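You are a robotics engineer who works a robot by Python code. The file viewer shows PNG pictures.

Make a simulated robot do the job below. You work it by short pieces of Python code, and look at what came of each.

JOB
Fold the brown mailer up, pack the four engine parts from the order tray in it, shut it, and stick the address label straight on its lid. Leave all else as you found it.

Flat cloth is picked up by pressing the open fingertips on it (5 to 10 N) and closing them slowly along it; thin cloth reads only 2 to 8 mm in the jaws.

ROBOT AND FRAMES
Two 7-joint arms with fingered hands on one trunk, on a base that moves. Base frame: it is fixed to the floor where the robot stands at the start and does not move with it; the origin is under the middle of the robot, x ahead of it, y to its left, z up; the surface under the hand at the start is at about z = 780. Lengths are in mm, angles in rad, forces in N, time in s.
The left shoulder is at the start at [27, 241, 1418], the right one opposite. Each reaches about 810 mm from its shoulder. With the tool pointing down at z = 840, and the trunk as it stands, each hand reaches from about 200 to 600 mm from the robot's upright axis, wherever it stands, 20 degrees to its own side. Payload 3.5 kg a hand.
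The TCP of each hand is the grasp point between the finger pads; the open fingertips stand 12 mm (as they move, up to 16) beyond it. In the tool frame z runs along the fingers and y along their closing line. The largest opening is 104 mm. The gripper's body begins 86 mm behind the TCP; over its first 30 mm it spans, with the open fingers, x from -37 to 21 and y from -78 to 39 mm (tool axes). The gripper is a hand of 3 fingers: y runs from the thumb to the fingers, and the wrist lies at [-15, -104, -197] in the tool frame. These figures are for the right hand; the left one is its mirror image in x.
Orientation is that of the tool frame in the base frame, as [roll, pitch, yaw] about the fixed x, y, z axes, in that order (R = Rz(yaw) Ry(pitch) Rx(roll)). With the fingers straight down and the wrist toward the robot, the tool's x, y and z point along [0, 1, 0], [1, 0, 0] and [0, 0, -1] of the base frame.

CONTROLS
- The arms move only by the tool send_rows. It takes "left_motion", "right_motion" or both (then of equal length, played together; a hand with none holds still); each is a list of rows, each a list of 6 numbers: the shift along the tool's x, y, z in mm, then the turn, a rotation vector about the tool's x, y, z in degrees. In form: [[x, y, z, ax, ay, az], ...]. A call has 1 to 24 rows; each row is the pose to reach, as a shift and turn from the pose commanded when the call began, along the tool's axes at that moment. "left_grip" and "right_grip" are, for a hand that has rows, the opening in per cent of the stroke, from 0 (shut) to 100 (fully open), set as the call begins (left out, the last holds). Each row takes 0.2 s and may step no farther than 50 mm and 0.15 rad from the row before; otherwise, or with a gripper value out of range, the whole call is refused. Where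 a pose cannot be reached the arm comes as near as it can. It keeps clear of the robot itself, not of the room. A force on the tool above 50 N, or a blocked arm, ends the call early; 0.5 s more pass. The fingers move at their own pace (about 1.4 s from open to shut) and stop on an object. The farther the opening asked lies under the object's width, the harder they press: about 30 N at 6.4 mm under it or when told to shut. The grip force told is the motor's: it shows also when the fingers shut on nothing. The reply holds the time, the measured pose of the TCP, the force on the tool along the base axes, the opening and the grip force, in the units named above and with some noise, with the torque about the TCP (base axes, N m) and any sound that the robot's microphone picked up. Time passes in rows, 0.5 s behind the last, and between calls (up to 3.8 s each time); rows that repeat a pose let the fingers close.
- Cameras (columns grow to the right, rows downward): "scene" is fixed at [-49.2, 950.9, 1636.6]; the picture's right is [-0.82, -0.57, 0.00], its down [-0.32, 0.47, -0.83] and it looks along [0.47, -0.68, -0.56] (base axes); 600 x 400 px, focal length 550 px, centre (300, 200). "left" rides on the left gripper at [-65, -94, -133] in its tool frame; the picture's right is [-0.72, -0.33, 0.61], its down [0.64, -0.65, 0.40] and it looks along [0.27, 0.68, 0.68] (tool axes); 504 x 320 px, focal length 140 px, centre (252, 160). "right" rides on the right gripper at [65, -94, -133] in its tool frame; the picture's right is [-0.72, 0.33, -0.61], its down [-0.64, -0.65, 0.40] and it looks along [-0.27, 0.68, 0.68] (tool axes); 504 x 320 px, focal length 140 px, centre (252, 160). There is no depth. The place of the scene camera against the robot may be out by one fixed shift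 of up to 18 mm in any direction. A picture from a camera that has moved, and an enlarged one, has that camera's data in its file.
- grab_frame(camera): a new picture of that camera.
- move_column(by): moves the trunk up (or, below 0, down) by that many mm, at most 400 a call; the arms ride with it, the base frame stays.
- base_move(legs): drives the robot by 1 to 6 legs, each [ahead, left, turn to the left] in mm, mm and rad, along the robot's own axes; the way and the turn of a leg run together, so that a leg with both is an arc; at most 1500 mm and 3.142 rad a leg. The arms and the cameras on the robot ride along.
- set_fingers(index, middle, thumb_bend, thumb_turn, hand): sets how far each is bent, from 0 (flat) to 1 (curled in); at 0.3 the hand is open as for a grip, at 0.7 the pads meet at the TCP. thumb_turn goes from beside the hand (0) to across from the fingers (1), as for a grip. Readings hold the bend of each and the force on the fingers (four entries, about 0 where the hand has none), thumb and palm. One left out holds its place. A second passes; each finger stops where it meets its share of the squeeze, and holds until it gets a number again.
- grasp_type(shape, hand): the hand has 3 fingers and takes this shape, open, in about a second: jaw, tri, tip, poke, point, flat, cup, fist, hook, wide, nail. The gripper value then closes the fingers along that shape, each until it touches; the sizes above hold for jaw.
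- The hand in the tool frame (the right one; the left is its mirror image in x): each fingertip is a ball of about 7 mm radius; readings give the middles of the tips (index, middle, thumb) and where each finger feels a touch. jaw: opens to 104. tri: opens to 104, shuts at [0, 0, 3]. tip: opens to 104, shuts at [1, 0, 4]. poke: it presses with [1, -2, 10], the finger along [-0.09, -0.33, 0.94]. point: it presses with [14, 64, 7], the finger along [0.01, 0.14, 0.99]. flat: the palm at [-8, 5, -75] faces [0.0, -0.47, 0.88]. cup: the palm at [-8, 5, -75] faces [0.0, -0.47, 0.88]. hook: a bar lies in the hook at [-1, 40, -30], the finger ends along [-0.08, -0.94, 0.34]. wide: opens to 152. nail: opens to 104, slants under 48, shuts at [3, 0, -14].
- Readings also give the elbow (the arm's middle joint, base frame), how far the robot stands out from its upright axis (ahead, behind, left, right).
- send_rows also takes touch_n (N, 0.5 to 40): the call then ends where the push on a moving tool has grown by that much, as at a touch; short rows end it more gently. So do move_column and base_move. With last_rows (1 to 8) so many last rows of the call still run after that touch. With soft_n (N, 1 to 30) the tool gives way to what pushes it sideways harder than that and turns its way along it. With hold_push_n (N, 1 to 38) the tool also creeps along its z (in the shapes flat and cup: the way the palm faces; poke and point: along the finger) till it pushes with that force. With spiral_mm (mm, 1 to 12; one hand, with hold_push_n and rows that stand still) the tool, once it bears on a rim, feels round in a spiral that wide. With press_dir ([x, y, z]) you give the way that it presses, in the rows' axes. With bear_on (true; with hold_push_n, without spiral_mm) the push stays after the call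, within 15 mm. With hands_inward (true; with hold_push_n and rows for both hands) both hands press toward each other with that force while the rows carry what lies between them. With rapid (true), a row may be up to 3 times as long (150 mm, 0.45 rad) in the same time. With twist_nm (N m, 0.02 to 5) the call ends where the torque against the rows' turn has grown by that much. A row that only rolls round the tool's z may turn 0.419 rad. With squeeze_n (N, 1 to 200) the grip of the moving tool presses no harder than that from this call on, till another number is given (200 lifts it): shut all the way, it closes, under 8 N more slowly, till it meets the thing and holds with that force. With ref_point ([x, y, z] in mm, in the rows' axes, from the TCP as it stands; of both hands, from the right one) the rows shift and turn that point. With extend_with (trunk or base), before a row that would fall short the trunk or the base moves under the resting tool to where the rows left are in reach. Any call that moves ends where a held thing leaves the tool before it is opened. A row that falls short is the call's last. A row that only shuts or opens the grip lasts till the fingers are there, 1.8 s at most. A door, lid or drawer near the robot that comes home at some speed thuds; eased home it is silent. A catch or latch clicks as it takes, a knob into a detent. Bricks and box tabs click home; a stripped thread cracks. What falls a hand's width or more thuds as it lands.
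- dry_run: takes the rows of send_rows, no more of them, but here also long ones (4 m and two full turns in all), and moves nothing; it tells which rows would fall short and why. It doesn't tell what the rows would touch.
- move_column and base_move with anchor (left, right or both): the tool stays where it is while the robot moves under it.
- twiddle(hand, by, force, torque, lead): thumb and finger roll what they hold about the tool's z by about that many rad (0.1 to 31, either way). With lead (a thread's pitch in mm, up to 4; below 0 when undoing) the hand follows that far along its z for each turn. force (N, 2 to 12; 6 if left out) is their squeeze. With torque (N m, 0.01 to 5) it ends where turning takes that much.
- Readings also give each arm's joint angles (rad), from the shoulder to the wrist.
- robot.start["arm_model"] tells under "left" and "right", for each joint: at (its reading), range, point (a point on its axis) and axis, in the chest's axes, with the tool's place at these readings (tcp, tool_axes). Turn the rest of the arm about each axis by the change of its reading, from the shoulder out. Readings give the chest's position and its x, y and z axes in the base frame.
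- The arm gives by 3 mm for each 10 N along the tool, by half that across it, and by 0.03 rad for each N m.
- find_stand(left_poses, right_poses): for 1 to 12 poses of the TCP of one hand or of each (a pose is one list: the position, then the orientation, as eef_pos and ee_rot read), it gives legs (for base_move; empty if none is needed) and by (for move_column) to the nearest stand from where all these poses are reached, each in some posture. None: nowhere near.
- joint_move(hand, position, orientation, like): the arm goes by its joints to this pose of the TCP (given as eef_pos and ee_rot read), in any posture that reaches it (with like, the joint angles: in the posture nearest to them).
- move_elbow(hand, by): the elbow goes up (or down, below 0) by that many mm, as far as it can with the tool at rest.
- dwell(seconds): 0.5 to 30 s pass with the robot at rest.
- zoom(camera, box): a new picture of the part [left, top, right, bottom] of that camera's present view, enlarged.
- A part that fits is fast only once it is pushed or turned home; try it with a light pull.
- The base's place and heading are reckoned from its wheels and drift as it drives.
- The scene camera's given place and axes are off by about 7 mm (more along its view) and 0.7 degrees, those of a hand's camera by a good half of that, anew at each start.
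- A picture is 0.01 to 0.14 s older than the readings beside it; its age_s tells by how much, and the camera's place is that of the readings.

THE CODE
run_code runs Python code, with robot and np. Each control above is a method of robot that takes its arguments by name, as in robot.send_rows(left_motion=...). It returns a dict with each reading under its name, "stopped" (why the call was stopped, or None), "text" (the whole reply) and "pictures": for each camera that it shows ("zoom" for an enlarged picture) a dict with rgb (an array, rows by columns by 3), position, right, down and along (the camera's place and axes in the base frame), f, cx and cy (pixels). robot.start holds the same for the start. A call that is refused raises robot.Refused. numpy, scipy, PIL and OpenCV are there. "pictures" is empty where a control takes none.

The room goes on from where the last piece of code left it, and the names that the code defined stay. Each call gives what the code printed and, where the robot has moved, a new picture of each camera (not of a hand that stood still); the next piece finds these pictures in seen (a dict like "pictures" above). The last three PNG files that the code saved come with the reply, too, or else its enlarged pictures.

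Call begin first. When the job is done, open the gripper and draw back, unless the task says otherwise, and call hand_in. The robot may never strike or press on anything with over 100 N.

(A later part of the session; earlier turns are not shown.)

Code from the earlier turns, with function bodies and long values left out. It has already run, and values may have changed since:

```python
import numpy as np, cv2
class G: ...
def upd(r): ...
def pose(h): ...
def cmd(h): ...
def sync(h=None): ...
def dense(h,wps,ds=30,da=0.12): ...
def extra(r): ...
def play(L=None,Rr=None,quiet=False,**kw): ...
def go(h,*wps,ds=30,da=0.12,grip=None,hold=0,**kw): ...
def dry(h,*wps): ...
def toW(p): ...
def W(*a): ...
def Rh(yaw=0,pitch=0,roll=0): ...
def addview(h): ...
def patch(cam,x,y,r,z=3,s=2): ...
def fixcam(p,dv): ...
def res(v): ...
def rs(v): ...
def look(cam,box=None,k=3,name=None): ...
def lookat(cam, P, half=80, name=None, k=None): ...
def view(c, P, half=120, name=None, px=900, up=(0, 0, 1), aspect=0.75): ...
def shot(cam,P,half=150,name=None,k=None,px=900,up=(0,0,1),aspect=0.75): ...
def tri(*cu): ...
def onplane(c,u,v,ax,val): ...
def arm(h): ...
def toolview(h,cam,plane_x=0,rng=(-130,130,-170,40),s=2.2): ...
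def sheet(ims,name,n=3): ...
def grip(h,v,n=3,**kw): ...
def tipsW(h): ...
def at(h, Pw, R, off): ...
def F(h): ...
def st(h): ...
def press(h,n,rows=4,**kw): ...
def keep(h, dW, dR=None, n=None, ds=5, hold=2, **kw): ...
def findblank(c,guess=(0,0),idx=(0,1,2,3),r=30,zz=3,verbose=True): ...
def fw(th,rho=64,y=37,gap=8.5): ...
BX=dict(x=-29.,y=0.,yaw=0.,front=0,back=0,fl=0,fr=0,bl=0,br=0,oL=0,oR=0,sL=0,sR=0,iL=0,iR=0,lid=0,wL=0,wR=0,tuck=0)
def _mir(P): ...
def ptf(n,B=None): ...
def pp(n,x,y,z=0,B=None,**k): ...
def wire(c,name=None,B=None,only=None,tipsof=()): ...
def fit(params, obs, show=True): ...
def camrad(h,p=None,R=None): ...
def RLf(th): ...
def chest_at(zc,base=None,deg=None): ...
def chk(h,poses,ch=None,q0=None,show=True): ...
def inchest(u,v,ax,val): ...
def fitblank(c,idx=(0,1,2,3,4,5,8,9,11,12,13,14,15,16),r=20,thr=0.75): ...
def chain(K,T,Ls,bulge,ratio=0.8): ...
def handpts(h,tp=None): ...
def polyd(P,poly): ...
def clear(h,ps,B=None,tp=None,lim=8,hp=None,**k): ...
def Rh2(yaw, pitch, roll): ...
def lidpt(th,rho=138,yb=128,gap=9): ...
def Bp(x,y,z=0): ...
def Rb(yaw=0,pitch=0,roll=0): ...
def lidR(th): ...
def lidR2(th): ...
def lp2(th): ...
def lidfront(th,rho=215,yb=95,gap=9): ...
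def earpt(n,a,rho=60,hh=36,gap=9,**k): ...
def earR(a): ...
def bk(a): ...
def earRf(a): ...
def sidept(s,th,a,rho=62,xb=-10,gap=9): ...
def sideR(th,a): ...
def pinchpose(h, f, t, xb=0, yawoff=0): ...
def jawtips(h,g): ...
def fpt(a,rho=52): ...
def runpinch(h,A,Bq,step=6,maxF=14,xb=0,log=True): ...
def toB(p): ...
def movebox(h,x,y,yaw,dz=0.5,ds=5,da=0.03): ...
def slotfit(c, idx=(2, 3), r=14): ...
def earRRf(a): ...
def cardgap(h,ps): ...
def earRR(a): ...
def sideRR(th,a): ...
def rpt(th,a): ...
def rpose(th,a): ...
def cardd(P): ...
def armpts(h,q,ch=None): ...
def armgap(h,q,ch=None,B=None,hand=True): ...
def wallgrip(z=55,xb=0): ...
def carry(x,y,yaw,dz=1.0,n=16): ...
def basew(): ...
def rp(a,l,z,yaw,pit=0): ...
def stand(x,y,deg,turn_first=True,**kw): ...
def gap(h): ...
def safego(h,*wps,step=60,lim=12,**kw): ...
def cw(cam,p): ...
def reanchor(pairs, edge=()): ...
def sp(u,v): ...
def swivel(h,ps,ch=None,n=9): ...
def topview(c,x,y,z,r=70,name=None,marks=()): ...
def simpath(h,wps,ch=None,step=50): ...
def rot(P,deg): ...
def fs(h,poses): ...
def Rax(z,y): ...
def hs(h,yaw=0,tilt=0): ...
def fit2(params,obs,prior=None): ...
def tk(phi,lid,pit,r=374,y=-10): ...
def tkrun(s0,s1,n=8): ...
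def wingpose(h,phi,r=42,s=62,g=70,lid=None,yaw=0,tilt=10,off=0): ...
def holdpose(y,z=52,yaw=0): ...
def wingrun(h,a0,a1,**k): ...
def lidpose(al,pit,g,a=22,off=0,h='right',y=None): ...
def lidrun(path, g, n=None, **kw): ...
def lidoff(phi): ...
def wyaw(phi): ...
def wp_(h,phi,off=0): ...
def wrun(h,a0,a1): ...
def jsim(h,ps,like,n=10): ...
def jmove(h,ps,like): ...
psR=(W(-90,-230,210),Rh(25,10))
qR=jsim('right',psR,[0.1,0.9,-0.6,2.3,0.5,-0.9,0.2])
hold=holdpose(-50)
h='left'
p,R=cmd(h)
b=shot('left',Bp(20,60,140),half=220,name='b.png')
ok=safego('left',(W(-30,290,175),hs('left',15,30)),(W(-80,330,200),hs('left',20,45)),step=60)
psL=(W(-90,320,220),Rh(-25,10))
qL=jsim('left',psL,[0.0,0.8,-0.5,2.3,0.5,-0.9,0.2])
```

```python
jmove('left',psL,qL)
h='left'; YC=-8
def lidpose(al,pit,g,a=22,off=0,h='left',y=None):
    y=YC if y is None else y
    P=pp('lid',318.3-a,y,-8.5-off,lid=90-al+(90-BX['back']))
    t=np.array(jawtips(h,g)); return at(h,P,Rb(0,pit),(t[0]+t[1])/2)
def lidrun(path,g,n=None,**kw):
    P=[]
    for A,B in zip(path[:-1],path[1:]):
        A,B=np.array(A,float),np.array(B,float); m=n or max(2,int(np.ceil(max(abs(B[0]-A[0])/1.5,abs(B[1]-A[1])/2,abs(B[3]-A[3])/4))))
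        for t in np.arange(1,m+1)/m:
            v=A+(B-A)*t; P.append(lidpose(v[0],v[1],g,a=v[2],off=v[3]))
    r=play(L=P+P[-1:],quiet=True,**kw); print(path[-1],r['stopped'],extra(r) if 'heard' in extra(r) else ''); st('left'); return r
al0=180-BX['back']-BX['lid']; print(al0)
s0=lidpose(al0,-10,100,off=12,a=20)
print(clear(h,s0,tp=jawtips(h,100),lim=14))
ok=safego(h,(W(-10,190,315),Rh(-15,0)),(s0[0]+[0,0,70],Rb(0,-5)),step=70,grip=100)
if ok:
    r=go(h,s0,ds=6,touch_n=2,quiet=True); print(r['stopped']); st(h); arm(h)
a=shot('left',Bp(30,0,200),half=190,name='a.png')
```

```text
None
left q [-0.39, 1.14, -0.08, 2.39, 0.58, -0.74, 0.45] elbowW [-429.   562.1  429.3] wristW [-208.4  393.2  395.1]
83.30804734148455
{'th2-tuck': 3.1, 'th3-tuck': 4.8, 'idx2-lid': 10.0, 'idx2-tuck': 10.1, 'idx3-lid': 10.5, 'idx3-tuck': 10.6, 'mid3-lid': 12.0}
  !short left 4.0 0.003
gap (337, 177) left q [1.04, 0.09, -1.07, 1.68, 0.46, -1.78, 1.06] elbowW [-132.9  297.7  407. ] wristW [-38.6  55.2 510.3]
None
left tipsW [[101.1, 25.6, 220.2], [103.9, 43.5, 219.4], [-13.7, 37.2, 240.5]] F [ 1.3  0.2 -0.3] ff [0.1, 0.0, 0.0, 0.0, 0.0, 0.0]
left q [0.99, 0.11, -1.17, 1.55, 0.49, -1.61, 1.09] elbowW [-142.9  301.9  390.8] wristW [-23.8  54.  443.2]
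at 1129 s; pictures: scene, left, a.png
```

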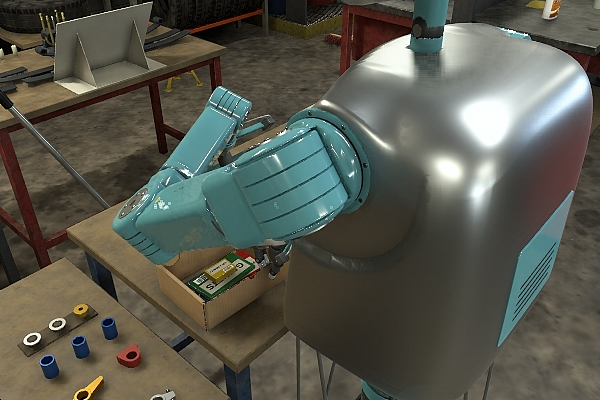

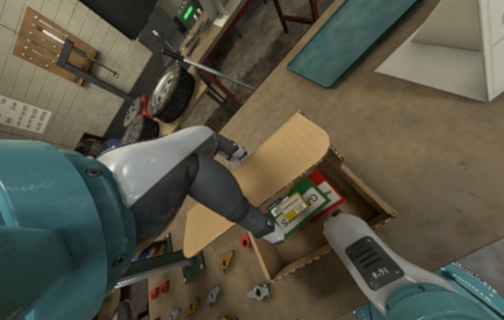

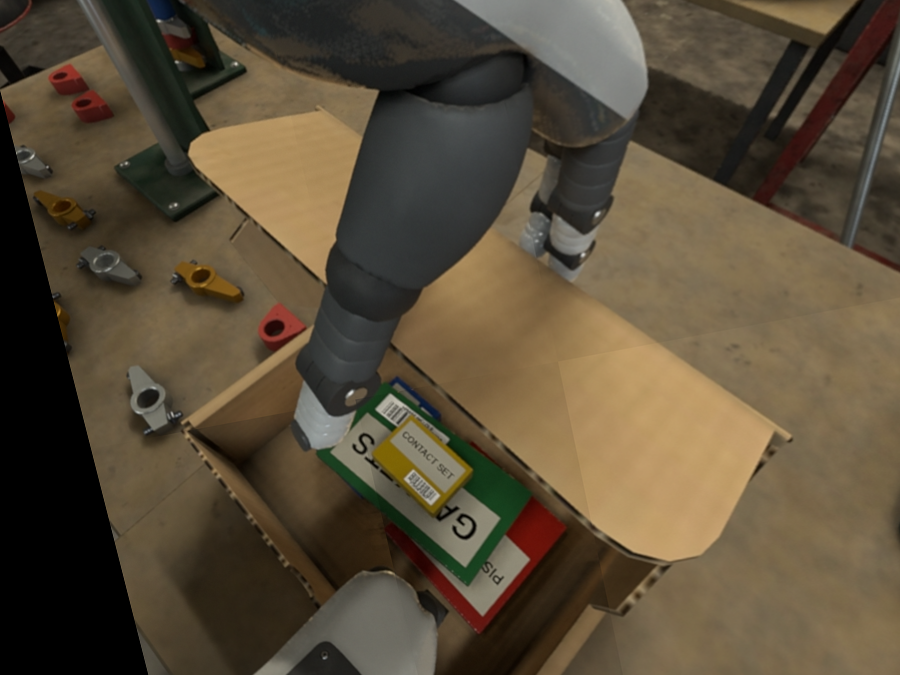

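```python
lidrun([(al0,-10,20,12),(al0,-10,20,2),(75,-10,21,1)],100)
cur=75
for nxt in (70,66,62,58):
    if np.linalg.norm(F(h))>4: break
    lidrun([(cur,-10,21.5,0.5),(nxt,-10,21.5,0.5)],100); cur=nxt
print(cur)
c=shot('right',Bp(50,118,95),half=70,name='c.png')
a=shot('left',Bp(0,0,150),half=190,name='a.png')
```

```text
(75, -10, 21, 1) None 
left tipsW [[73.3, 28.1, 217.3], [74.5, 45.2, 214.8], [-43.3, 40.6, 238.3]] F [-0.   0.2  0.2] ff [0.1, 0.4, 0.0, 0.0, 0.1, 0.0]
(70, -10, 21.5, 0.5) None 
left tipsW [[59.8, 29.6, 212.2], [62.0, 46.2, 211.9], [-55.2, 41.6, 234.3]] F [1.4 0.3 0.3] ff [0.5, 0.6, 0.0, 0.0, 0.0, 0.1]
(66, -10, 21.5, 0.5) None 
left tipsW [[44.3, 29.8, 210.1], [50.7, 46.4, 208.9], [-65.1, 42.1, 231.8]] F [ 1.4 -0.3  0.1] ff [1.6, 0.0, 0.0, 0.0, 0.1, 0.1]
(62, -10, 21.5, 0.5) None 
left tipsW [[30.8, 29.7, 206.0], [43.4, 46.1, 204.3], [-73.9, 41.6, 227.7]] F [ 1.5  0.7 -0.8] ff [1.7, 0.0, 0.0, 0.0, 0.1, 0.0]
(58, -10, 21.5, 0.5) None 
left tipsW [[23.1, 30.2, 202.7], [34.3, 46.9, 201.2], [-83.1, 42.5, 224.6]] F [ 2.2 -0.4  0.7] ff [1.7, 0.1, 0.0, 0.0, 0.1, 0.0]
58
at 1146 s; pictures: scene, left, c.png, a.png
```

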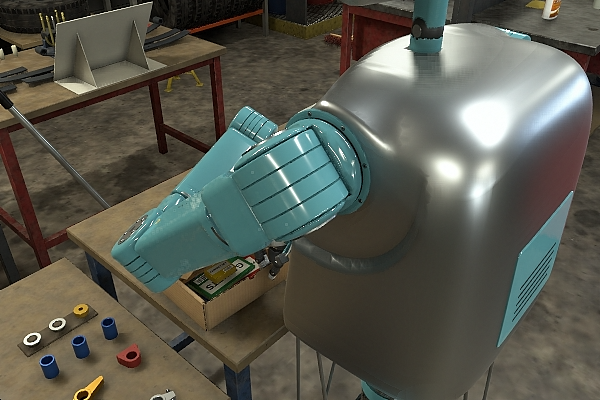

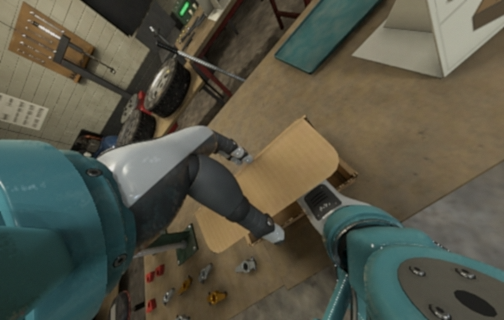

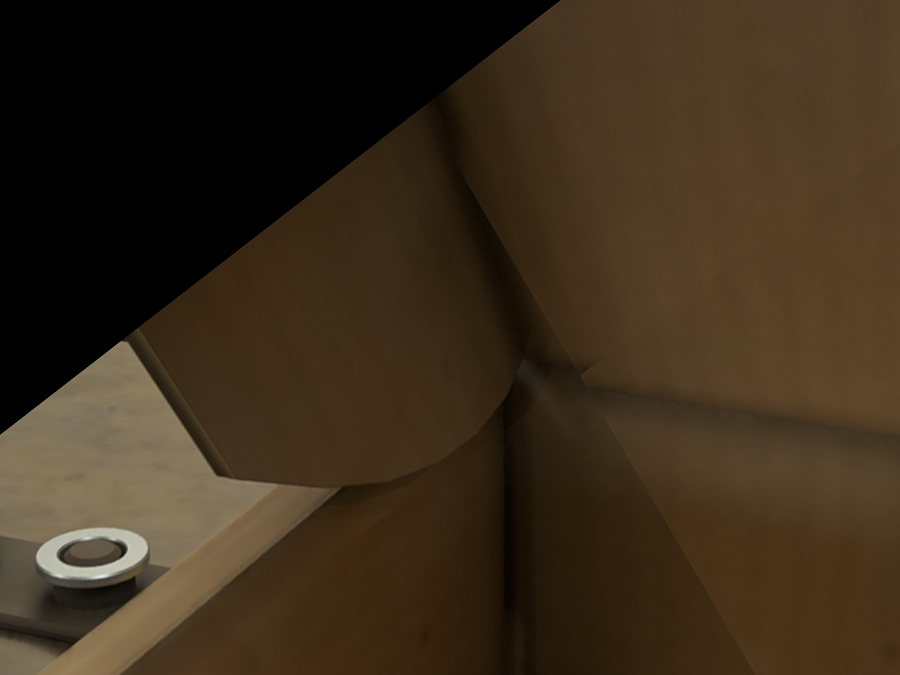

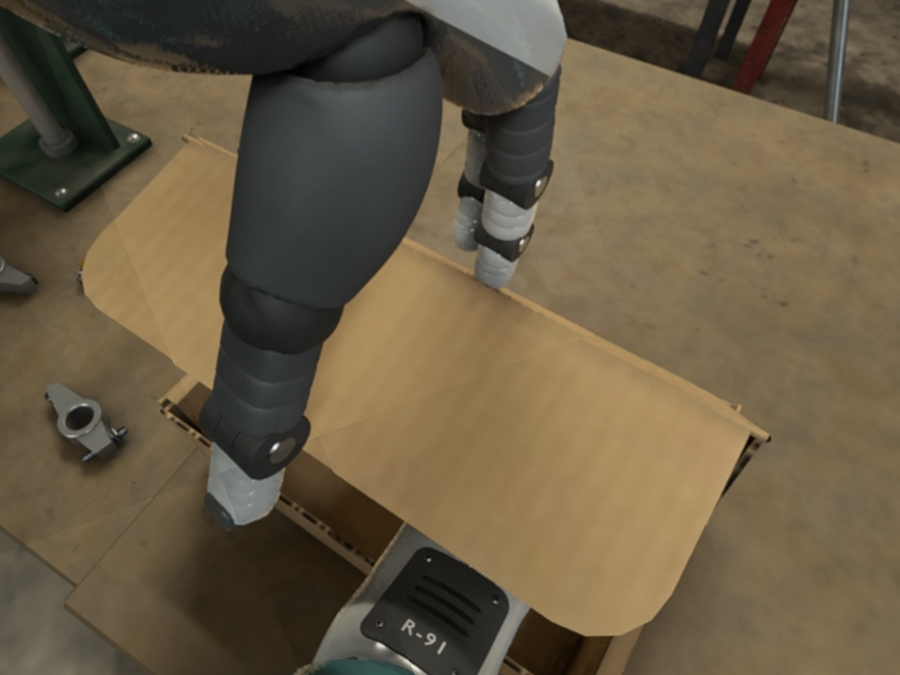

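```python
lidrun([(58,-10,21.5,0.5),(72,-10,22,0.5)],100)
BX['lid']=180-BX['back']-72
grip('right',24,n=3,quiet=True); sync(); st('right')
up=[(W(Bp(-83,-50,97)),Rb(0,4)),(W(Bp(-105,-70,105)),Rb(5,6)),(W(Bp(-120,-170,120)),Rb(25,5))]
for ps in dense('right',up,20,0.2): print(toW(ps[0]).round(),clear('right',ps,lim=20),camrad('right',*ps))
dry('right',*up)
```

```text
(72, -10, 22, 0.5) None 
left tipsW [[63.9, 28.8, 214.2], [65.3, 45.5, 212.9], [-52.1, 41.2, 236.5]] F [ 0.5  0.7 -0.2] ff [0.0, 0.0, 0.1, 0.1, 0.1, 0.0]
  !short right 6.0 0.009
right tipsW [[-43.9, 6.2, 39.2], [-45.0, -10.9, 39.7], [-84.5, 0.9, 39.8]] F [-0.8 -0.2  0.1] ff [0.0, 0.0, 0.0, 0.0, 0.0, 0.0]
[-65.   1.  61.] {'th2-front': 9.7, 'th3-front': 10.2, 'mid3-front': 12.6, 'idx3-front': 13.1} (267, 258)
[-65.   2.  79.] {'th3-front': 10.1, 'mid3-front': 12.6, 'idx3-front': 13.4, 'th2-front': 17.0} (265, 253)
[-66.   2.  97.] {'th3-front': 14.6, 'mid3-front': 17.5, 'idx3-front': 18.3} (262, 247)
[-77.  -7. 101.] {'mid3-front': 14.0, 'idx3-front': 14.1} (245, 237)
[-89. -16. 105.] {'idx3-front': 16.0, 'mid3-front': 16.0} (228, 228)
[-92. -33. 107.] {'mid3-front': 18.6, 'idx3-front': 18.7} (222, 236)
[-96. -49. 110.] {} (220, 246)
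[-99. -66. 112.] {} (221, 259)
[-103.  -82.  115.] {} (224, 272)
[-106.  -99.  117.] {} (230, 287)
[-110. -115.  120.] {} (239, 304)
every row is in reach
right fingertips at the last pose, as now bent (base frame): [[463.0, 124.0, 897.0], [467.0, 107.0, 897.0], [426.0, 108.0, 894.0]]
at 1153 s; pictures: scene, right, left
```

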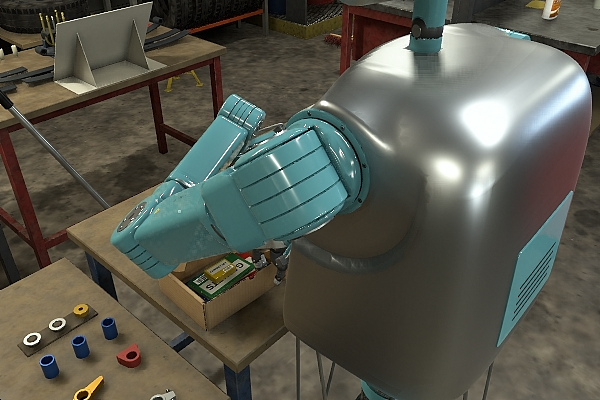

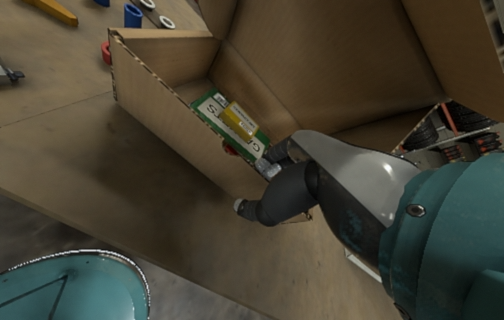

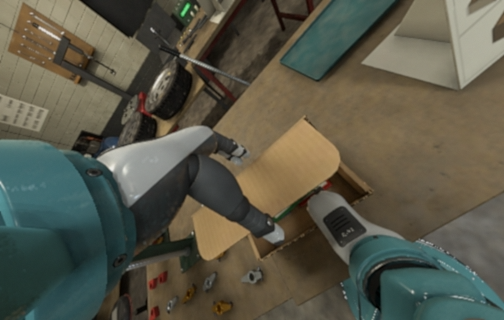

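```python
ok=safego('right',*up,step=30)
if ok:
    lidrun([(72,-10,22,0.5),(58,-10,26,0.5)],100)
    if np.linalg.norm(F(h))<4: lidrun([(58,-10,26,0.5),(50,-10,30,0.5)],100)
    if np.linalg.norm(F(h))<4: lidrun([(50,-10,30,0.5),(43,-8,36,0.5)],100)
b=shot('right',Bp(0,0,110),half=190,name='b.png')
a=shot('left',Bp(-30,0,120),half=190,name='a.png')
```

```text
!short right 3.4 0.003
gap (222, 194) right q [-0.06, 0.82, -0.75, 2.25, 0.0, -0.98, 0.76] elbowW [-381.2 -397.6  337.7] wristW [-215.6 -173.9  307.9]
(58, -10, 26, 0.5) None 
left tipsW [[36.6, 31.3, 198.0], [37.9, 48.0, 196.8], [-79.5, 43.4, 219.6]] F [ 0.   0.  -0.1] ff [0.3, 0.8, 0.1, 0.0, 0.1, 0.0]
(50, -10, 30, 0.5) None 
left tipsW [[23.2, 30.6, 184.4], [24.6, 47.3, 183.3], [-93.0, 42.7, 205.7]] F [-0.1 -0.2  1.2] ff [0.1, 1.1, 0.1, 0.0, 0.1, 0.1]
(43, -8, 36, 0.5) None 
left tipsW [[12.8, 31.7, 170.6], [15.2, 48.2, 169.3], [-102.9, 43.9, 188.8]] F [-0.5 -0.5  1. ] ff [0.5, 1.0, 0.0, 0.1, 0.0, 0.1]
at 1168 s; pictures: scene, right, left, b.png, a.png
```

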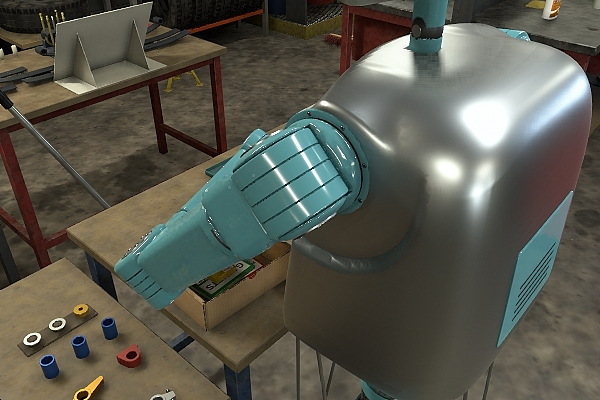

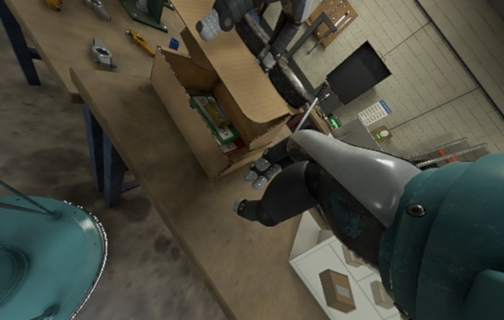

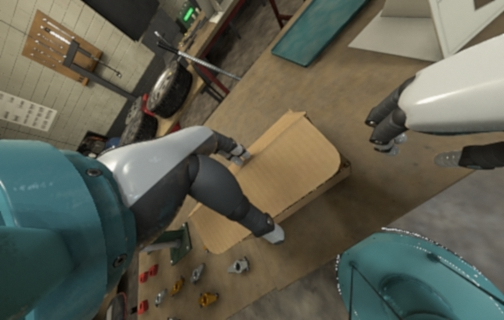

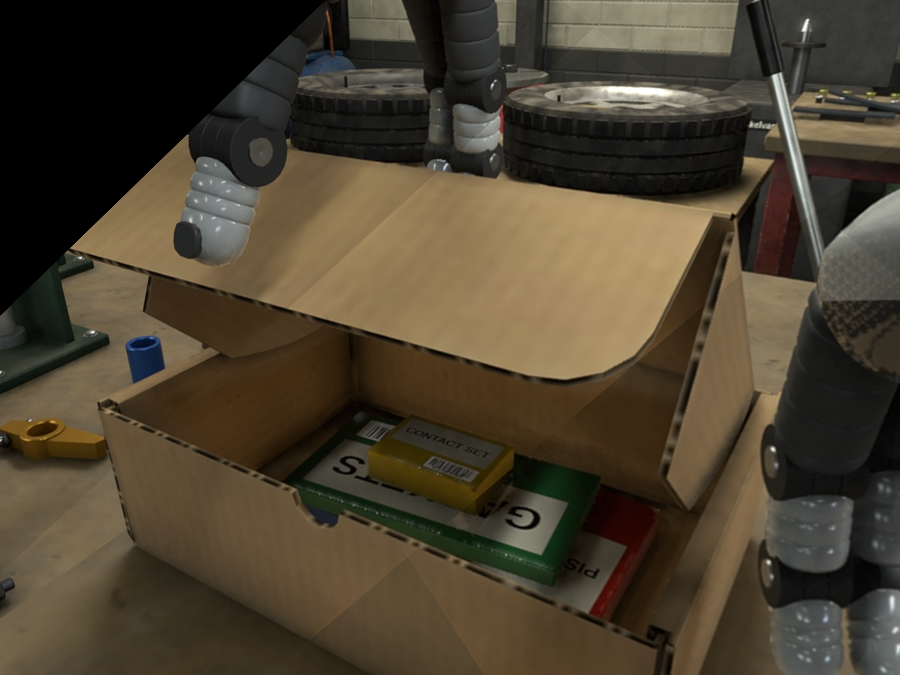

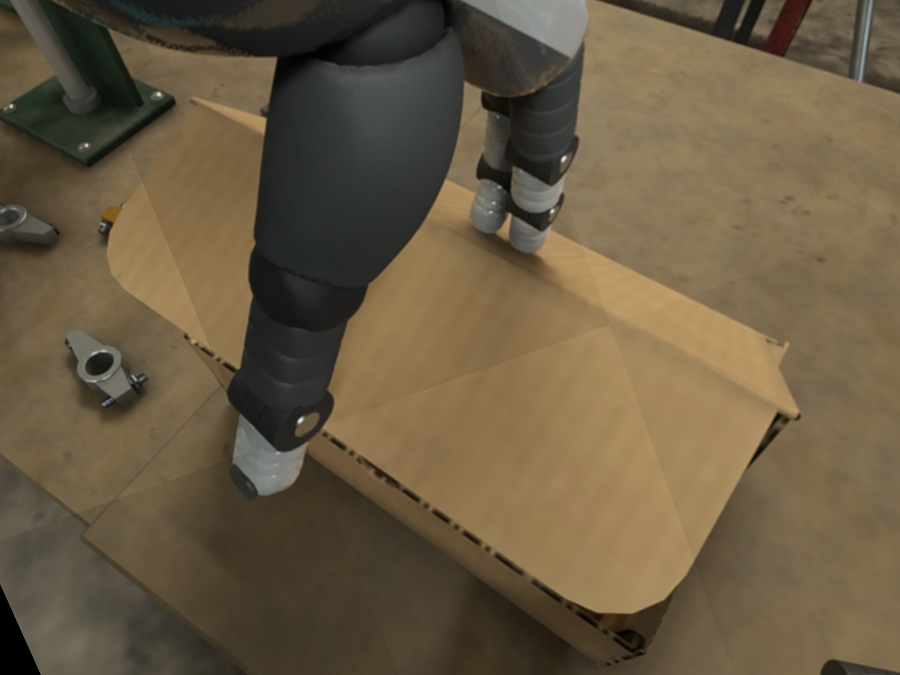

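```python
BX.update(lid=46.,tuck=65.)
fit2(['x','y','yaw','lid','wL','wR','tuck','front','back'],[(b,'front',-158.7,122.5,98,404),(b,'front',-148,0,320,527),(b,'front',-158.7,-122.5,670,650),(b,'lid',318.3,-114.3,735,218),(b,'wR',287,-182.6,667,480),(b,'wR',229,-182.6,686,511),(b,'wL',287,182.6,145,312),(b,'wL',229,182.6,229,358),(b,'tuck',390,-88,560,380),(b,'back',160,-122.5,778,393),(b,'base',81.4,117,357,402),
 (a,'lid',318.3,114.3,193,99),(a,'lid',318.3,-114.3,801,416),(a,'tuck',390,-88,597,612),(a,'tuck',390,88,125,289),(a,'front',-158.7,-122.5,645,655),(a,'back',160,-122.5,787,343)])
wire(b,'b.png',only=('lid','tuck','front','wR','wL','back')); wire(a,'a.png',only=('lid','tuck','front','wR','wL','back'))
print([toB(p).round(1) for p in tipsW('left')])
from scipy.optimize import brentq
def corner(al,phi,d,b=44,y=None,offT=0,offF=0):
    y=YC if y is None else y
    k=dict(lid=180-BX['back']-al,tuck=phi)
    T=pp('tuck',318.3+b,y,-8.5-offT,**k)
    f=lambda a: np.linalg.norm(pp('lid',318.3-a,y,-8.5-offF,**k)-T)-d
    a=brentq(f,5,150); Fp=pp('lid',318.3-a,y,-8.5-offF,**k)
    v=toB(Fp)-toB(T); pit=np.degrees(np.arctan2(v[2],v[0]))
    return a,pit,T,Fp,k
for d in (75,85,95):
  print('d',d)
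  for al,phi in [(43,65),(40,75),(36,90),(32,104),(29,107),(20,107)]:
    a_,pit,T,Fp,k=corner(al,phi,d); g=(d-14)/1.04
    ps=lidpose(al,pit+1,g,a=a_)
    print('  ',al,phi,'a',round(a_),'pit',round(pit),'tip',toB(pp('tuck',390,0,-1.5,**k)).round(),clear(h,ps,tp=jawtips(h,g),lim=5,**k),camrad(h,*ps))
```

```text
{'x': 18.3, 'y': 47.5, 'yaw': -2.3, 'lid': 46.8, 'wL': 87.4, 'wR': 94.6, 'tuck': 63.5, 'front': 88.0, 'back': 90.1} res [4, 10, 8, 4, 2, 2, 11, -1, 1, -7, 2, -6, -1, 1, 0, -1, -12, -3, 0, 0, 1, 3, 0, 10, -2, 4, -23, -9, 2, 9, -7, -1, -8, 1]
[array([ -4.9, -16.1, 170.6]), array([ -3.2,   0.5, 169.3]), array([-121. ,   -8.4,  188.8])]
d 75
   43 65 a 34 pit -6 tip [-102.    0.  163.] {'mid3-lid': -0.2, 'th3-tuck': 0.0, 'idx3-lid': 0.1} (327, 319)
   40 75 a 37 pit 1 tip [-100.   -0.  142.] {'mid3-lid': -0.2, 'th3-tuck': 0.0, 'idx3-lid': 0.1} (308, 292)
   36 90 a 45 pit 8 tip [-90.   0. 116.] {'mid3-lid': -0.2, 'th3-tuck': 0.0, 'idx3-lid': 0.1} (292, 267)
   32 104 a 55 pit 13 tip [-77.  -0.  96.] {'mid3-lid': -0.2, 'th3-tuck': 0.0, 'idx3-lid': 0.1} (287, 257)
   29 107 a 58 pit 16 tip [-74.   0.  87.] {'mid3-lid': -0.2, 'th3-tuck': 0.0, 'idx3-lid': 0.1} (281, 248)
   20 107 a 58 pit 25 tip [-73.   0.  63.] {'mid3-lid': -0.2, 'th3-tuck': 0.0, 'idx3-lid': 0.1, 'th3-front': 4.8} (261, 220)
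d 85
   43 65 a 46 pit -11 tip [-102.    0.  163.] {'th3-tuck': -0.1, 'idx3-lid': -0.0, 'mid3-lid': 0.1} (343, 341)
   40 75 a 50 pit -5 tip [-100.   -0.  142.] {'th3-tuck': -0.1, 'idx3-lid': -0.0, 'mid3-lid': 0.1} (326, 316)
   36 90 a 58 pit 2 tip [-90.   0. 116.] {'th3-tuck': -0.1, 'idx3-lid': -0.0, 'mid3-lid': 0.1} (311, 293)
   32 104 a 69 pit 7 tip [-77.  -0.  96.] {'th3-tuck': -0.1, 'idx3-lid': -0.0, 'mid3-lid': 0.1, 'th2-tuck': 4.3} (305, 282)
   29 107 a 71 pit 10 tip [-74.   0.  87.] {'th3-tuck': -0.1, 'idx3-lid': -0.0, 'mid3-lid': 0.1, 'th2-tuck': 3.2} (299, 273)
   20 107 a 71 pit 19 tip [-73.   0.  63.] {'th3-tuck': -0.1, 'idx3-lid': -0.0, 'mid3-lid': 0.1, 'th2-tuck': 3.2, 'th3-front': 4.7} (277, 242)
d 95
   43 65 a 57 pit -15 tip [-102.    0.  163.] {'th3-tuck': -0.3, 'idx3-lid': 0.0, 'mid3-lid': 0.1} (357, 359)
   40 75 a 62 pit -9 tip [-100.   -0.  142.] {'th3-tuck': -0.3, 'idx3-lid': 0.0, 'mid3-lid': 0.1} (341, 336)
   36 90 a 71 pit -2 tip [-90.   0. 116.] {'th3-tuck': -0.2, 'idx3-lid': 0.0, 'mid3-lid': 0.1} (326, 314)
   32 104 a 81 pit 2 tip [-77.  -0.  96.] {'th3-tuck': -0.1, 'idx3-lid': 0.0, 'mid3-lid': 0.1, 'th2-tuck': 1.5, 'th2-lid': 4.5} (320, 303)
   29 107 a 84 pit 5 tip [-74.   0.  87.] {'th3-tuck': -0.1, 'idx3-lid': 0.0, 'mid3-lid': 0.1, 'th2-tuck': 0.4, 'th2-lid': 2.2} (314, 293)
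   20 107 a 84 pit 14 tip [-73.   0.  63.] {'th3-tuck': -0.1, 'idx3-lid': 0.0, 'mid3-lid': 0.1, 'th2-tuck': 0.4, 'th2-lid': 2.2, 'th3-front': 4.5} (291, 261)
at 1168 s; pictures: b.png, a.png
```

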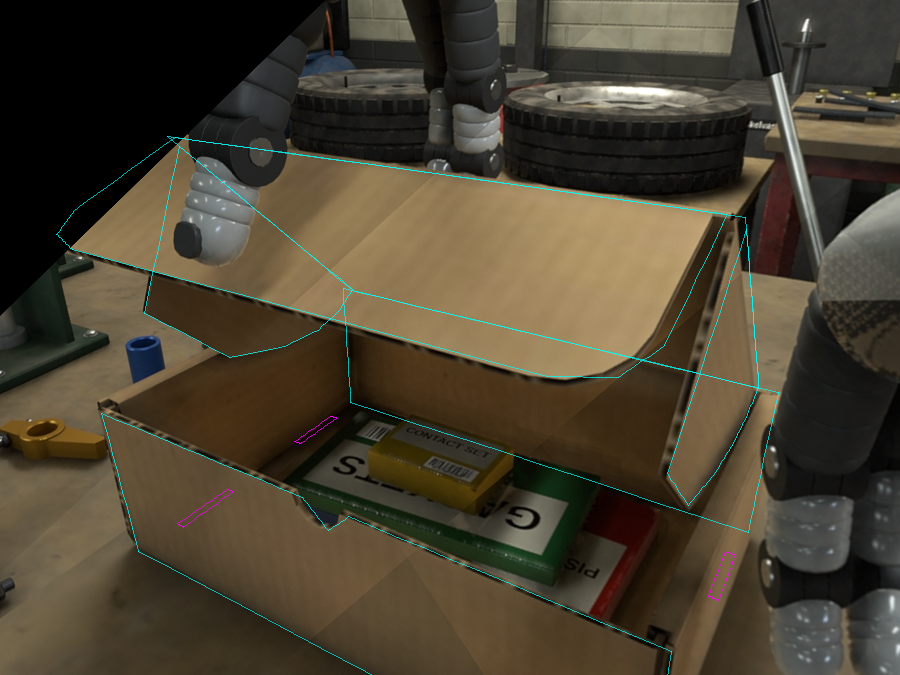

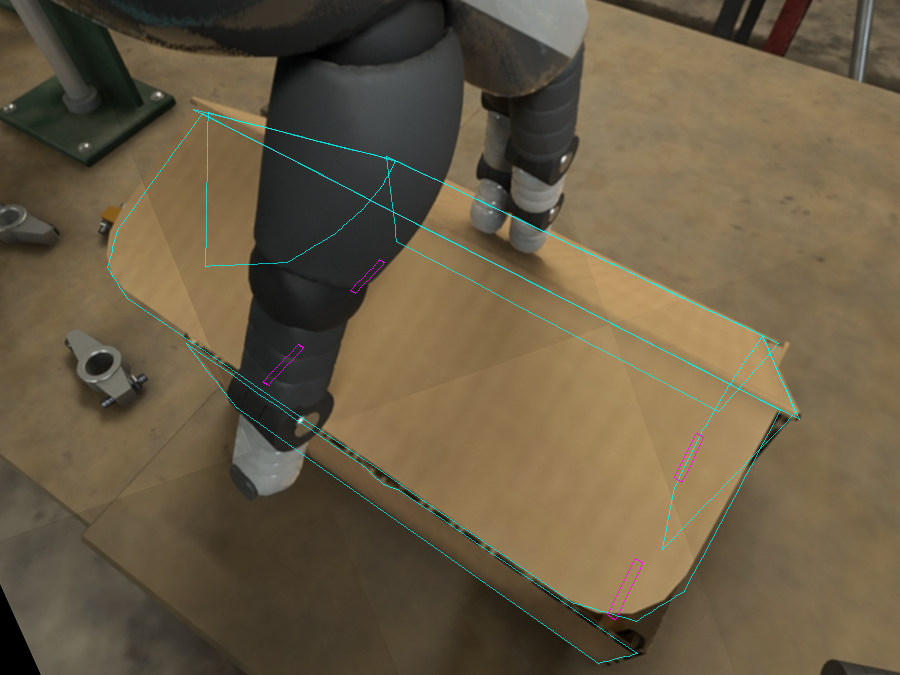

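```python
def bracepose(dx=0,z=62,y=-42,yaw=78): return (W(Bp(98+dx,y,z)),Rb(yaw,0))
tpR=jawtips('right',3)
for yw in (70,78,85):
    print(yw,clear('right',bracepose(yaw=yw),tp=tpR,lim=14))
bw=[(W(Bp(-30,-215,130)),Rb(45,0)),(W(Bp(90,-185,115)),Rb(70,0)),(W(Bp(116,-100,105)),Rb(78,0)),bracepose(16,100),bracepose(14)]
grip('right',3,n=1,quiet=True)
simpath('right',bw,step=70)
dry('right',*bw)
```

```text
70 {'th2-back': -0.1, 'th2-lid': -0.1, 'th3-back': 0.4, 'th3-lid': 0.4, 'idx3-back': 5.5, 'idx2-back': 6.1, 'idx2-lid': 6.6, 'idx3-lid': 7.6}
78 {'th2-back': 1.5, 'th2-lid': 1.5, 'th3-back': 2.0, 'th3-lid': 2.0, 'idx2-back': 3.8, 'idx2-lid': 3.9, 'idx3-back': 4.1, 'idx3-lid': 5.4, 'idx1-lid': 12.7, 'idx1-back': 12.8}
85 {'idx2-back': 1.7, 'idx2-lid': 1.7, 'idx3-back': 2.3, 'th2-back': 3.0, 'th2-lid': 3.0, 'th3-back': 3.5, 'th3-lid': 3.5, 'idx3-lid': 3.6, 'idx1-lid': 10.7, 'idx1-back': 11.2}
[ -65. -140.  125.] e 0 0.0 (186, 184) elb [-332. -422.  370.] [ 0.2  0.9 -0.8  2.1  0.4 -0.8  0.5] {}
[ -20. -166.  130.] e 0 0.0 (149, 194) elb [-288. -429.  398.] [ 0.5  1.  -0.9  1.9  0.9 -0.7  0.1] {}
[  20. -158.  125.] e 0 0.0 (124, 182) elb [-252. -409.  395.] [ 0.6  0.9 -1.   1.7  1.1 -0.7 -0.2] {}
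[  61. -149.  120.] e 0 0.0 (94, 181) elb [-215. -379.  391.] [ 0.8  0.8 -1.1  1.4  1.4 -0.8 -0.6] {}
[ 101. -141.  115.] e 0 0.0 (59, 192) elb [-177. -335.  390.] [ 0.9  0.6 -1.1  1.1  1.6 -0.9 -1. ] {}
[116. -99. 110.] e 0 0.0 (80, 169) elb [-155. -294.  389.] [ 0.9  0.4 -1.1  0.9  1.6 -0.9 -1.1] {}
[130. -57. 105.] e 0 0.0 (111, 148) elb [-133. -240.  395.] [ 1.   0.3 -1.1  0.7  1.6 -1.  -1.2] {}
[131.   1. 100.] e 0 0.0 (163, 119) elb [-126. -192.  399.] [ 1.   0.1 -1.1  0.6  1.6 -0.9 -1.2] {}
[129.   1.  62.] e 9 0.0 (167, 90) elb [-125. -130.  412.] [ 1.1 -0.1 -1.   0.1  1.7 -0.9 -1.6] {}
right hand would fall short: row 5 (row 5: the arm is stretched; short by 15.0 mm and 0.0 rad; the last pose is in reach with the trunk moved by -100.0 mm; with extend_with the robot looks for a place from which the rows are in reach)
right fingertips at the last pose, as now bent (base frame): [[694.0, 206.0, 841.0], [710.0, 201.0, 841.0], [694.0, 189.0, 842.0]]
at 1170 s; pictures: scene, right
```

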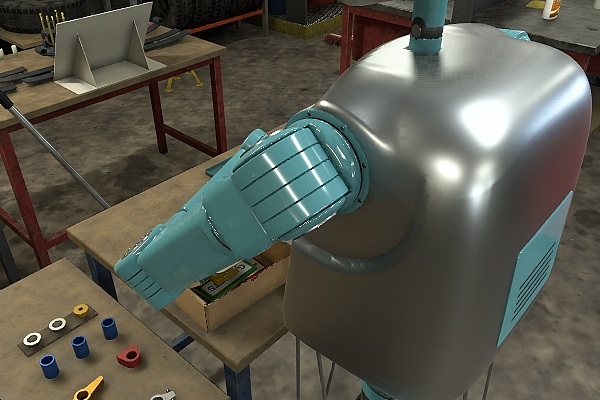

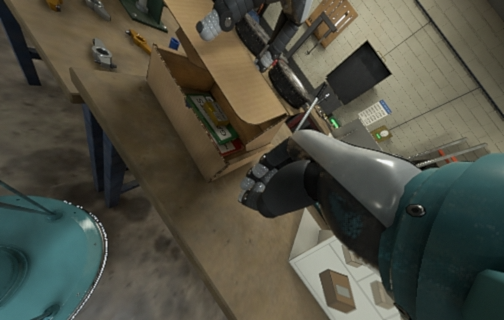

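```python
r=robot.move_column(by=-45,anchor='both'); upd(r); sync(); print(r['stopped'],G.S['chest position']); st('left'); arm('left')
dry('right',*bw,bracepose(-2))
D=82; GC=(D-14)/1.04
def cpose(al,phi,offT=0):
    a_,pit,T,Fp,k=corner(al,phi,D,offT=offT); return lidpose(al,pit+1,GC,a=a_)
dry('left',cpose(43,64,8),cpose(36,90),cpose(29,107),cpose(20,107),lidpose(0,-8,GC,a=60))
```

```text
None [176.1, 312.8, 1297.1]
left tipsW [[6.5, 31.8, 172.2], [16.7, 47.1, 171.7], [-101.4, 43.1, 191.0]] F [0.5 0.5 1.3] ff [1.4, 0.0, 0.1, 0.0, 0.0, 0.0]
left q [0.88, 0.19, -1.25, 1.95, 0.39, -1.81, 1.28] elbowW [-161.2  326.   316.5] wristW [-116.8   61.   395.1]
every row is in reach
right fingertips at the last pose, as now bent (base frame): [[678.0, 210.0, 840.0], [695.0, 205.0, 840.0], [677.0, 191.0, 841.0]]
every row is in reach
left fingertips at the last pose, as now bent (base frame): [[581.0, 245.0, 865.0], [593.0, 259.0, 865.0], [476.0, 268.0, 885.0]]
at 1171 s; pictures: scene
```

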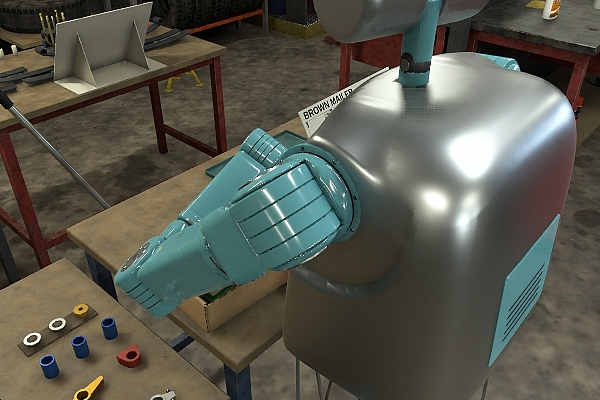

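```python
lidrun([(43,-8,36,0.5),(43,-15,42,0.5)],100)
for g in (88,76,GC):
    r=play(L=[lidpose(43,-15,g,a=42,off=0.5)]*2,left_grip=g,quiet=True)
st('left')
r=go('left',cpose(43,64,3),ds=4,da=0.03,quiet=True); st('left')
b=shot('right',Bp(-30,0,140),half=150,name='b.png')
```

```text
(43, -15, 42, 0.5) None 
left tipsW [[7.3, 33.4, 167.3], [20.3, 49.9, 164.6], [-94.5, 42.9, 197.7]] F [ 1.5 -0.6  1.6] ff [1.0, 0.0, 0.0, 0.0, 0.0, 0.1]
left tipsW [[21.1, 31.9, 165.4], [23.7, 48.2, 165.5], [-57.2, 40.3, 188.3]] F [-0.3  1.4  1.4] ff [0.7, 0.6, 0.0, 0.0, 1.7, 0.0]
left tipsW [[13.6, 31.3, 166.5], [14.9, 49.2, 167.1], [-57.0, 41.4, 180.6]] F [ 0.3 -0.1  1.5] ff [0.0, 0.1, 0.0, 0.1, 1.6, 0.0]
at 1177 s; pictures: scene, left, b.png
```

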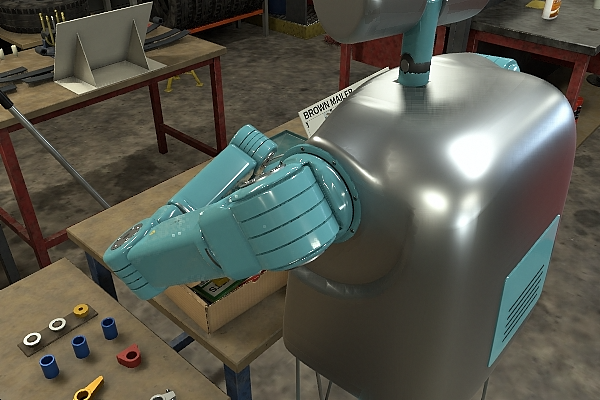

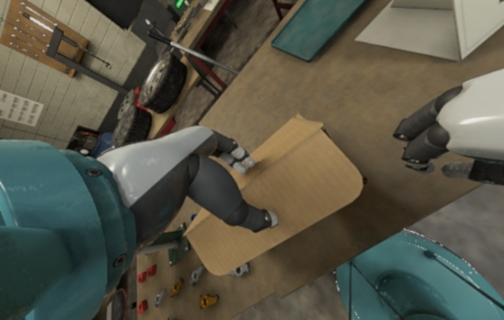

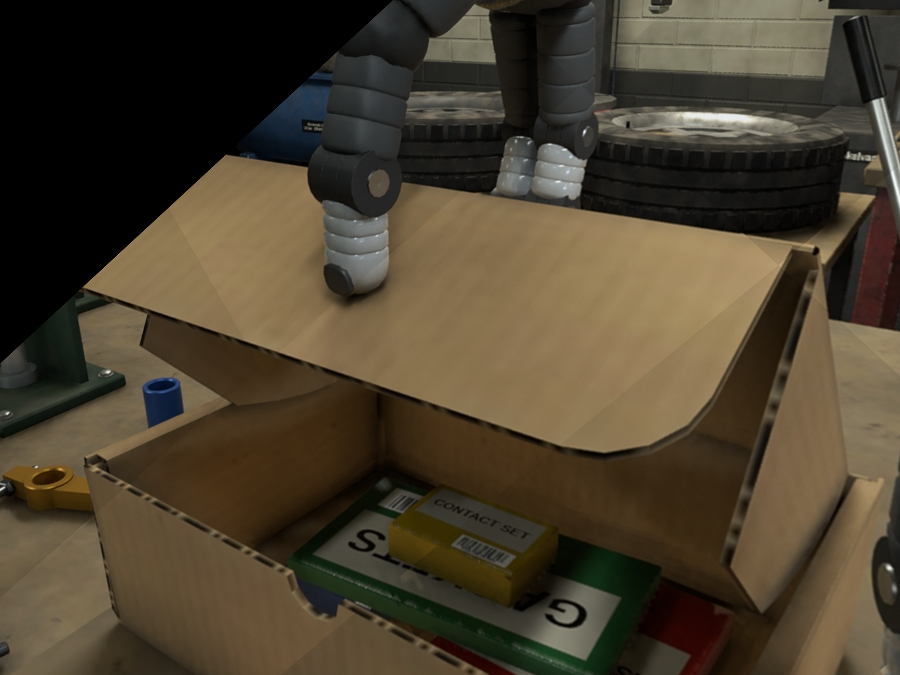

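```python
print(G.S['left_fingertips'],G.S['left_width'],G.S['left_bend'],G.S['left_finger forces'],G.S['left_finger_force'],jawtips('left',GC))
a_,pit,T,Fp,k=corner(43,64,D,offT=3); print(a_,pit,T,Fp)
print(toW(cmd('left')[0]),toW(pose('left')[0]))
B0=dict(BX)
fit2(['x','y','yaw','lid','tuck'],[(b,'front',-158.7,122.5,85,463),(b,'front',-148,0,322,617),(b,'lid',318.3,-114.3,818,251),(b,'wR',287,-182.6,727,568),(b,'wR',229,-182.6,759,612),(b,'wL',287,182.6,140,345),(b,'wL',229,182.6,235,403),(b,'tuck',390,-88,603,455),(b,'back',160,-122.5,882,481),(b,'base',81.4,117,384,468)])
```

```text
[[-6.6, 36.4, 3.7], [11.3, 36.8, 3.1], [0.3, -36.0, 2.8]] 60.1 [0.47, 0.47, 0.46, 0.99] [0.0, 0.1, 0.0, 0.1, 1.6, 0.0] 0.2 [[ -6.   41.    4. ]
 [ 11.   41.    4. ]
 [  0.  -41.    2.7]]
40.19324608373462 -11.368143326278911 [-61.6  42.7 183.1] [ 18.7  39.5 167. ]
[-21.   38.6 178.3] [-21.2  39.5 176.8]
{'x': 5.3, 'y': 47.1, 'yaw': -3.7, 'lid': 44.9, 'tuck': 70.5} res [2, 7, 1, 5, 11, 1, 0, -6, -1, -3, 1, 1, 0, 1, -24, 1, -4, 1, 1, 1]
at 1177 s; pictures: none, as the robot has not moved
```

```python
b=shot('right',Bp(0,0,100),half=185,name='b.png')
a=shot('left',Bp(-20,-20,120),half=190,name='a.png')
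```

```text
at 1177 s; pictures: b.png, a.png
```

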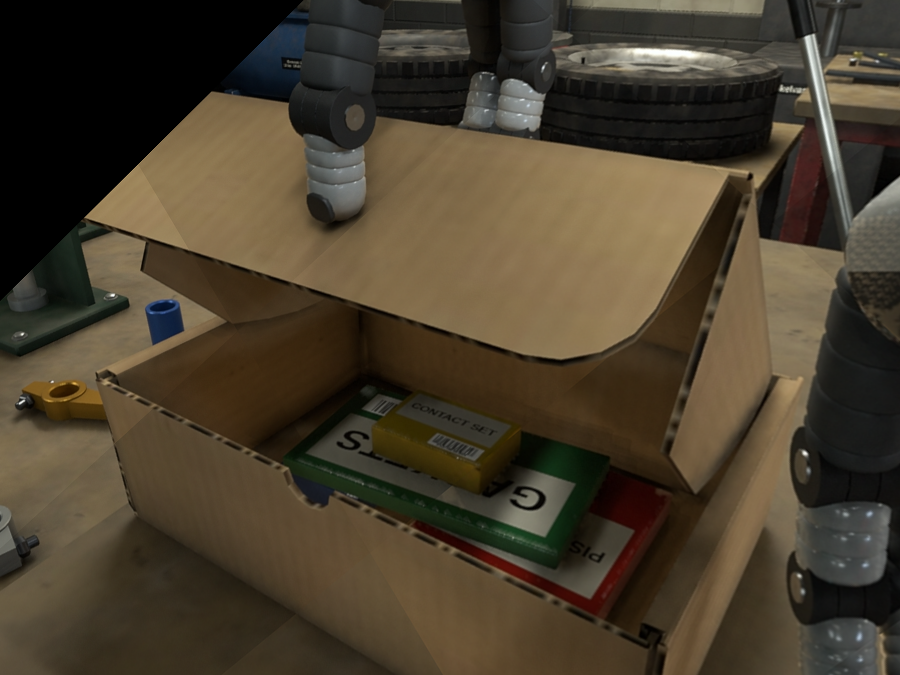

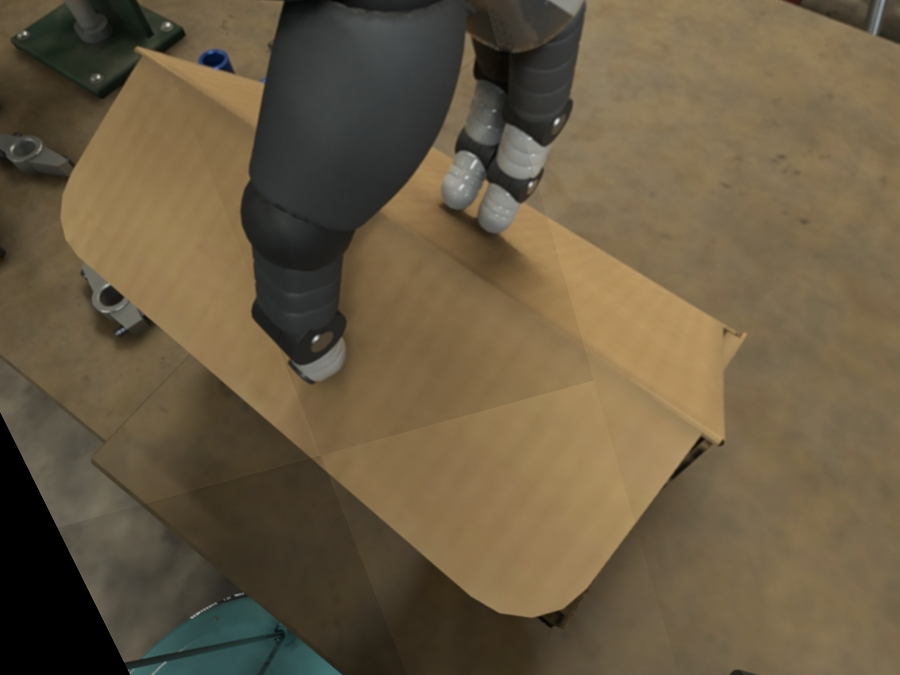

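```python
fit2(['x','y','yaw','lid','tuck'],[(b,'front',-158.7,122.5,96,378),(b,'front',-148,0,315,506),(b,'lid',318.3,-114.3,752,176),(b,'front',-158.7,-122.5,664,652),(b,'wL',287,182.6,141,271),(b,'wL',229,182.6,229,322),(b,'tuck',390,-88,560,362),(b,'back',160,-122.5,794,379),(b,'base',81.4,117,363,375),(b,'base',-81.4,122.5,136,510),
 (a,'lid',318.3,114.3,138,48),(a,'lid',318.3,-114.3,724,442),(a,'back',160,-122.5,740,335),(a,'front',-158.7,-122.5,561,627),(a,'tuck',390,-88,501,613)])
print([toB(p).round(1) for p in tipsW('left')], 'clear',clear('left',pose('left'),lim=10))
bw=[(W(Bp(-30,-215,130)),Rb(45,0)),(W(Bp(90,-185,115)),Rb(70,0)),(W(Bp(116,-100,105)),Rb(78,0)),bracepose(16,100),bracepose(14)]
ok=safego('right',*bw,step=50)
st('right')
c=shot('right',Bp(85,-30,70),half=110,name='c.png')
```

```text
{'x': 6.9, 'y': 48.0, 'yaw': -2.8, 'lid': 44.6, 'tuck': 72.9} res [2, 6, 5, 3, 12, -4, 1, -6, 0, -1, 0, -1, -10, 0, 0, -4, 2, 2, 3, 12, -1, 15, 1, 2, -5, -1, -4, 2, -15, -19]
[array([  7.5, -16.3, 166.5]), array([  7.9,   1.6, 167.1]), array([-63.6,  -9.6, 180.6])] clear {'th3-tuck': -3.7, 'idx3-lid': -0.1, 'mid3-lid': 0.6}
halt stopped in row 2 (left hand): the held thing left the tool; the commanded pose is now the measured one (225, 185) right joints allow a turn about the tool's z of: [1.571, -3.316] | stopped in row 2 (left hand): the held thing left the tool; the commanded pose is now the measured one
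right q [-0.01, 0.88, -0.72, 2.41, 0.07, -1.09, 0.76] elbowW [-368.3 -410.4  305.8] wristW [-216.7 -175.2  306.8]
right tipsW [[-105.0, -106.2, 118.1], [-97.9, -121.1, 117.1], [-119.3, -118.3, 117.0]] F [-0.2 -0.1  0.3] ff [0.0, 0.0, 0.0, 0.0, 0.0, 0.1]
at 1178 s; pictures: scene, c.png
```

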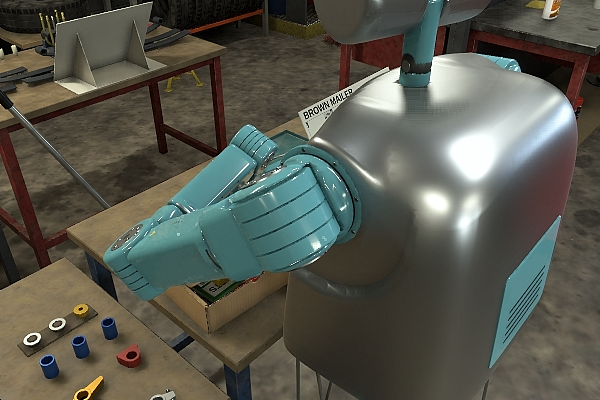

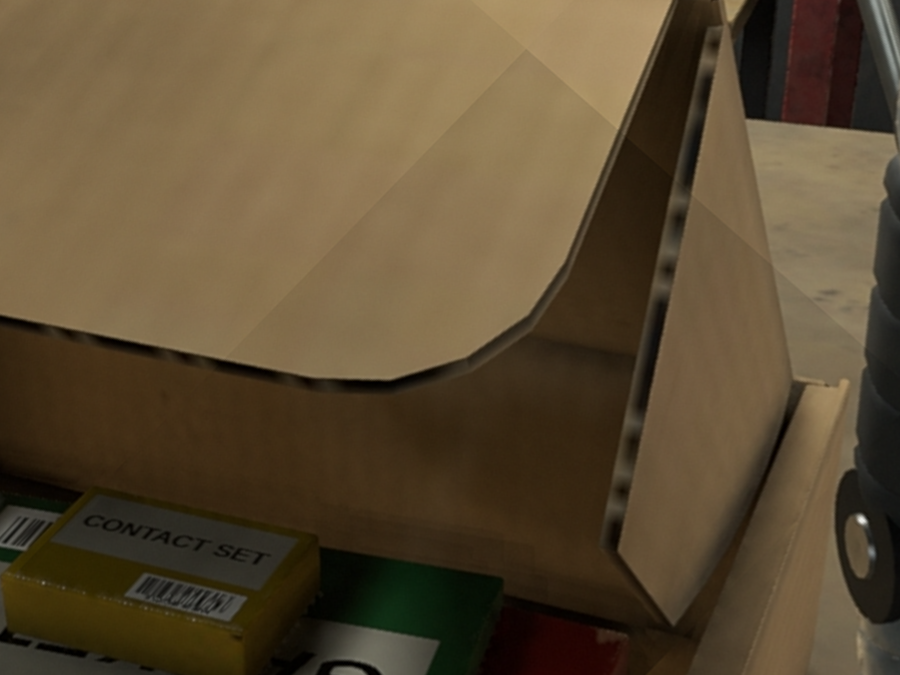

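```python
sync(); st('left'); print(G.S['left_fingertips'],G.S['left_width'])
ok=safego('right',*bw,step=50)
st('right'); st('left')
c=shot('right',Bp(85,-30,70),half=110,name='c.png')
```

```text
left tipsW [[17.7, 31.9, 167.3], [17.6, 48.3, 167.1], [-65.4, 41.9, 183.2]] F [-0.4 -0.6  0.2] ff [0.1, 0.0, 0.0, 0.1, 1.0, 0.1]
[[-5.3, 41.6, 3.4], [11.1, 40.8, 3.8], [0.8, -43.4, 3.4]] 70.3
  !short right 3.5 0.003
  !short right 3.6 0.003
gap (150, 84) right q [0.92, 0.21, -0.98, 0.87, 1.34, -0.97, -1.0] elbowW [-138.4 -225.4  329.6] wristW [ 104.6 -105.5  259.2]
right tipsW [[112.1, 9.2, 58.2], [128.3, 6.0, 57.2], [113.3, -9.5, 58.7]] F [0.1 0.5 0.2] ff [0.1, 0.0, 0.1, 0.1, 0.0, 0.1]
left tipsW [[17.4, 30.7, 166.8], [17.1, 46.5, 167.0], [-63.8, 39.6, 182.3]] F [ 0.1 -1.   1.2] ff [0.0, 0.0, 0.0, 0.0, 1.0, 0.0]
at 1187 s; pictures: scene, right, c.png
```

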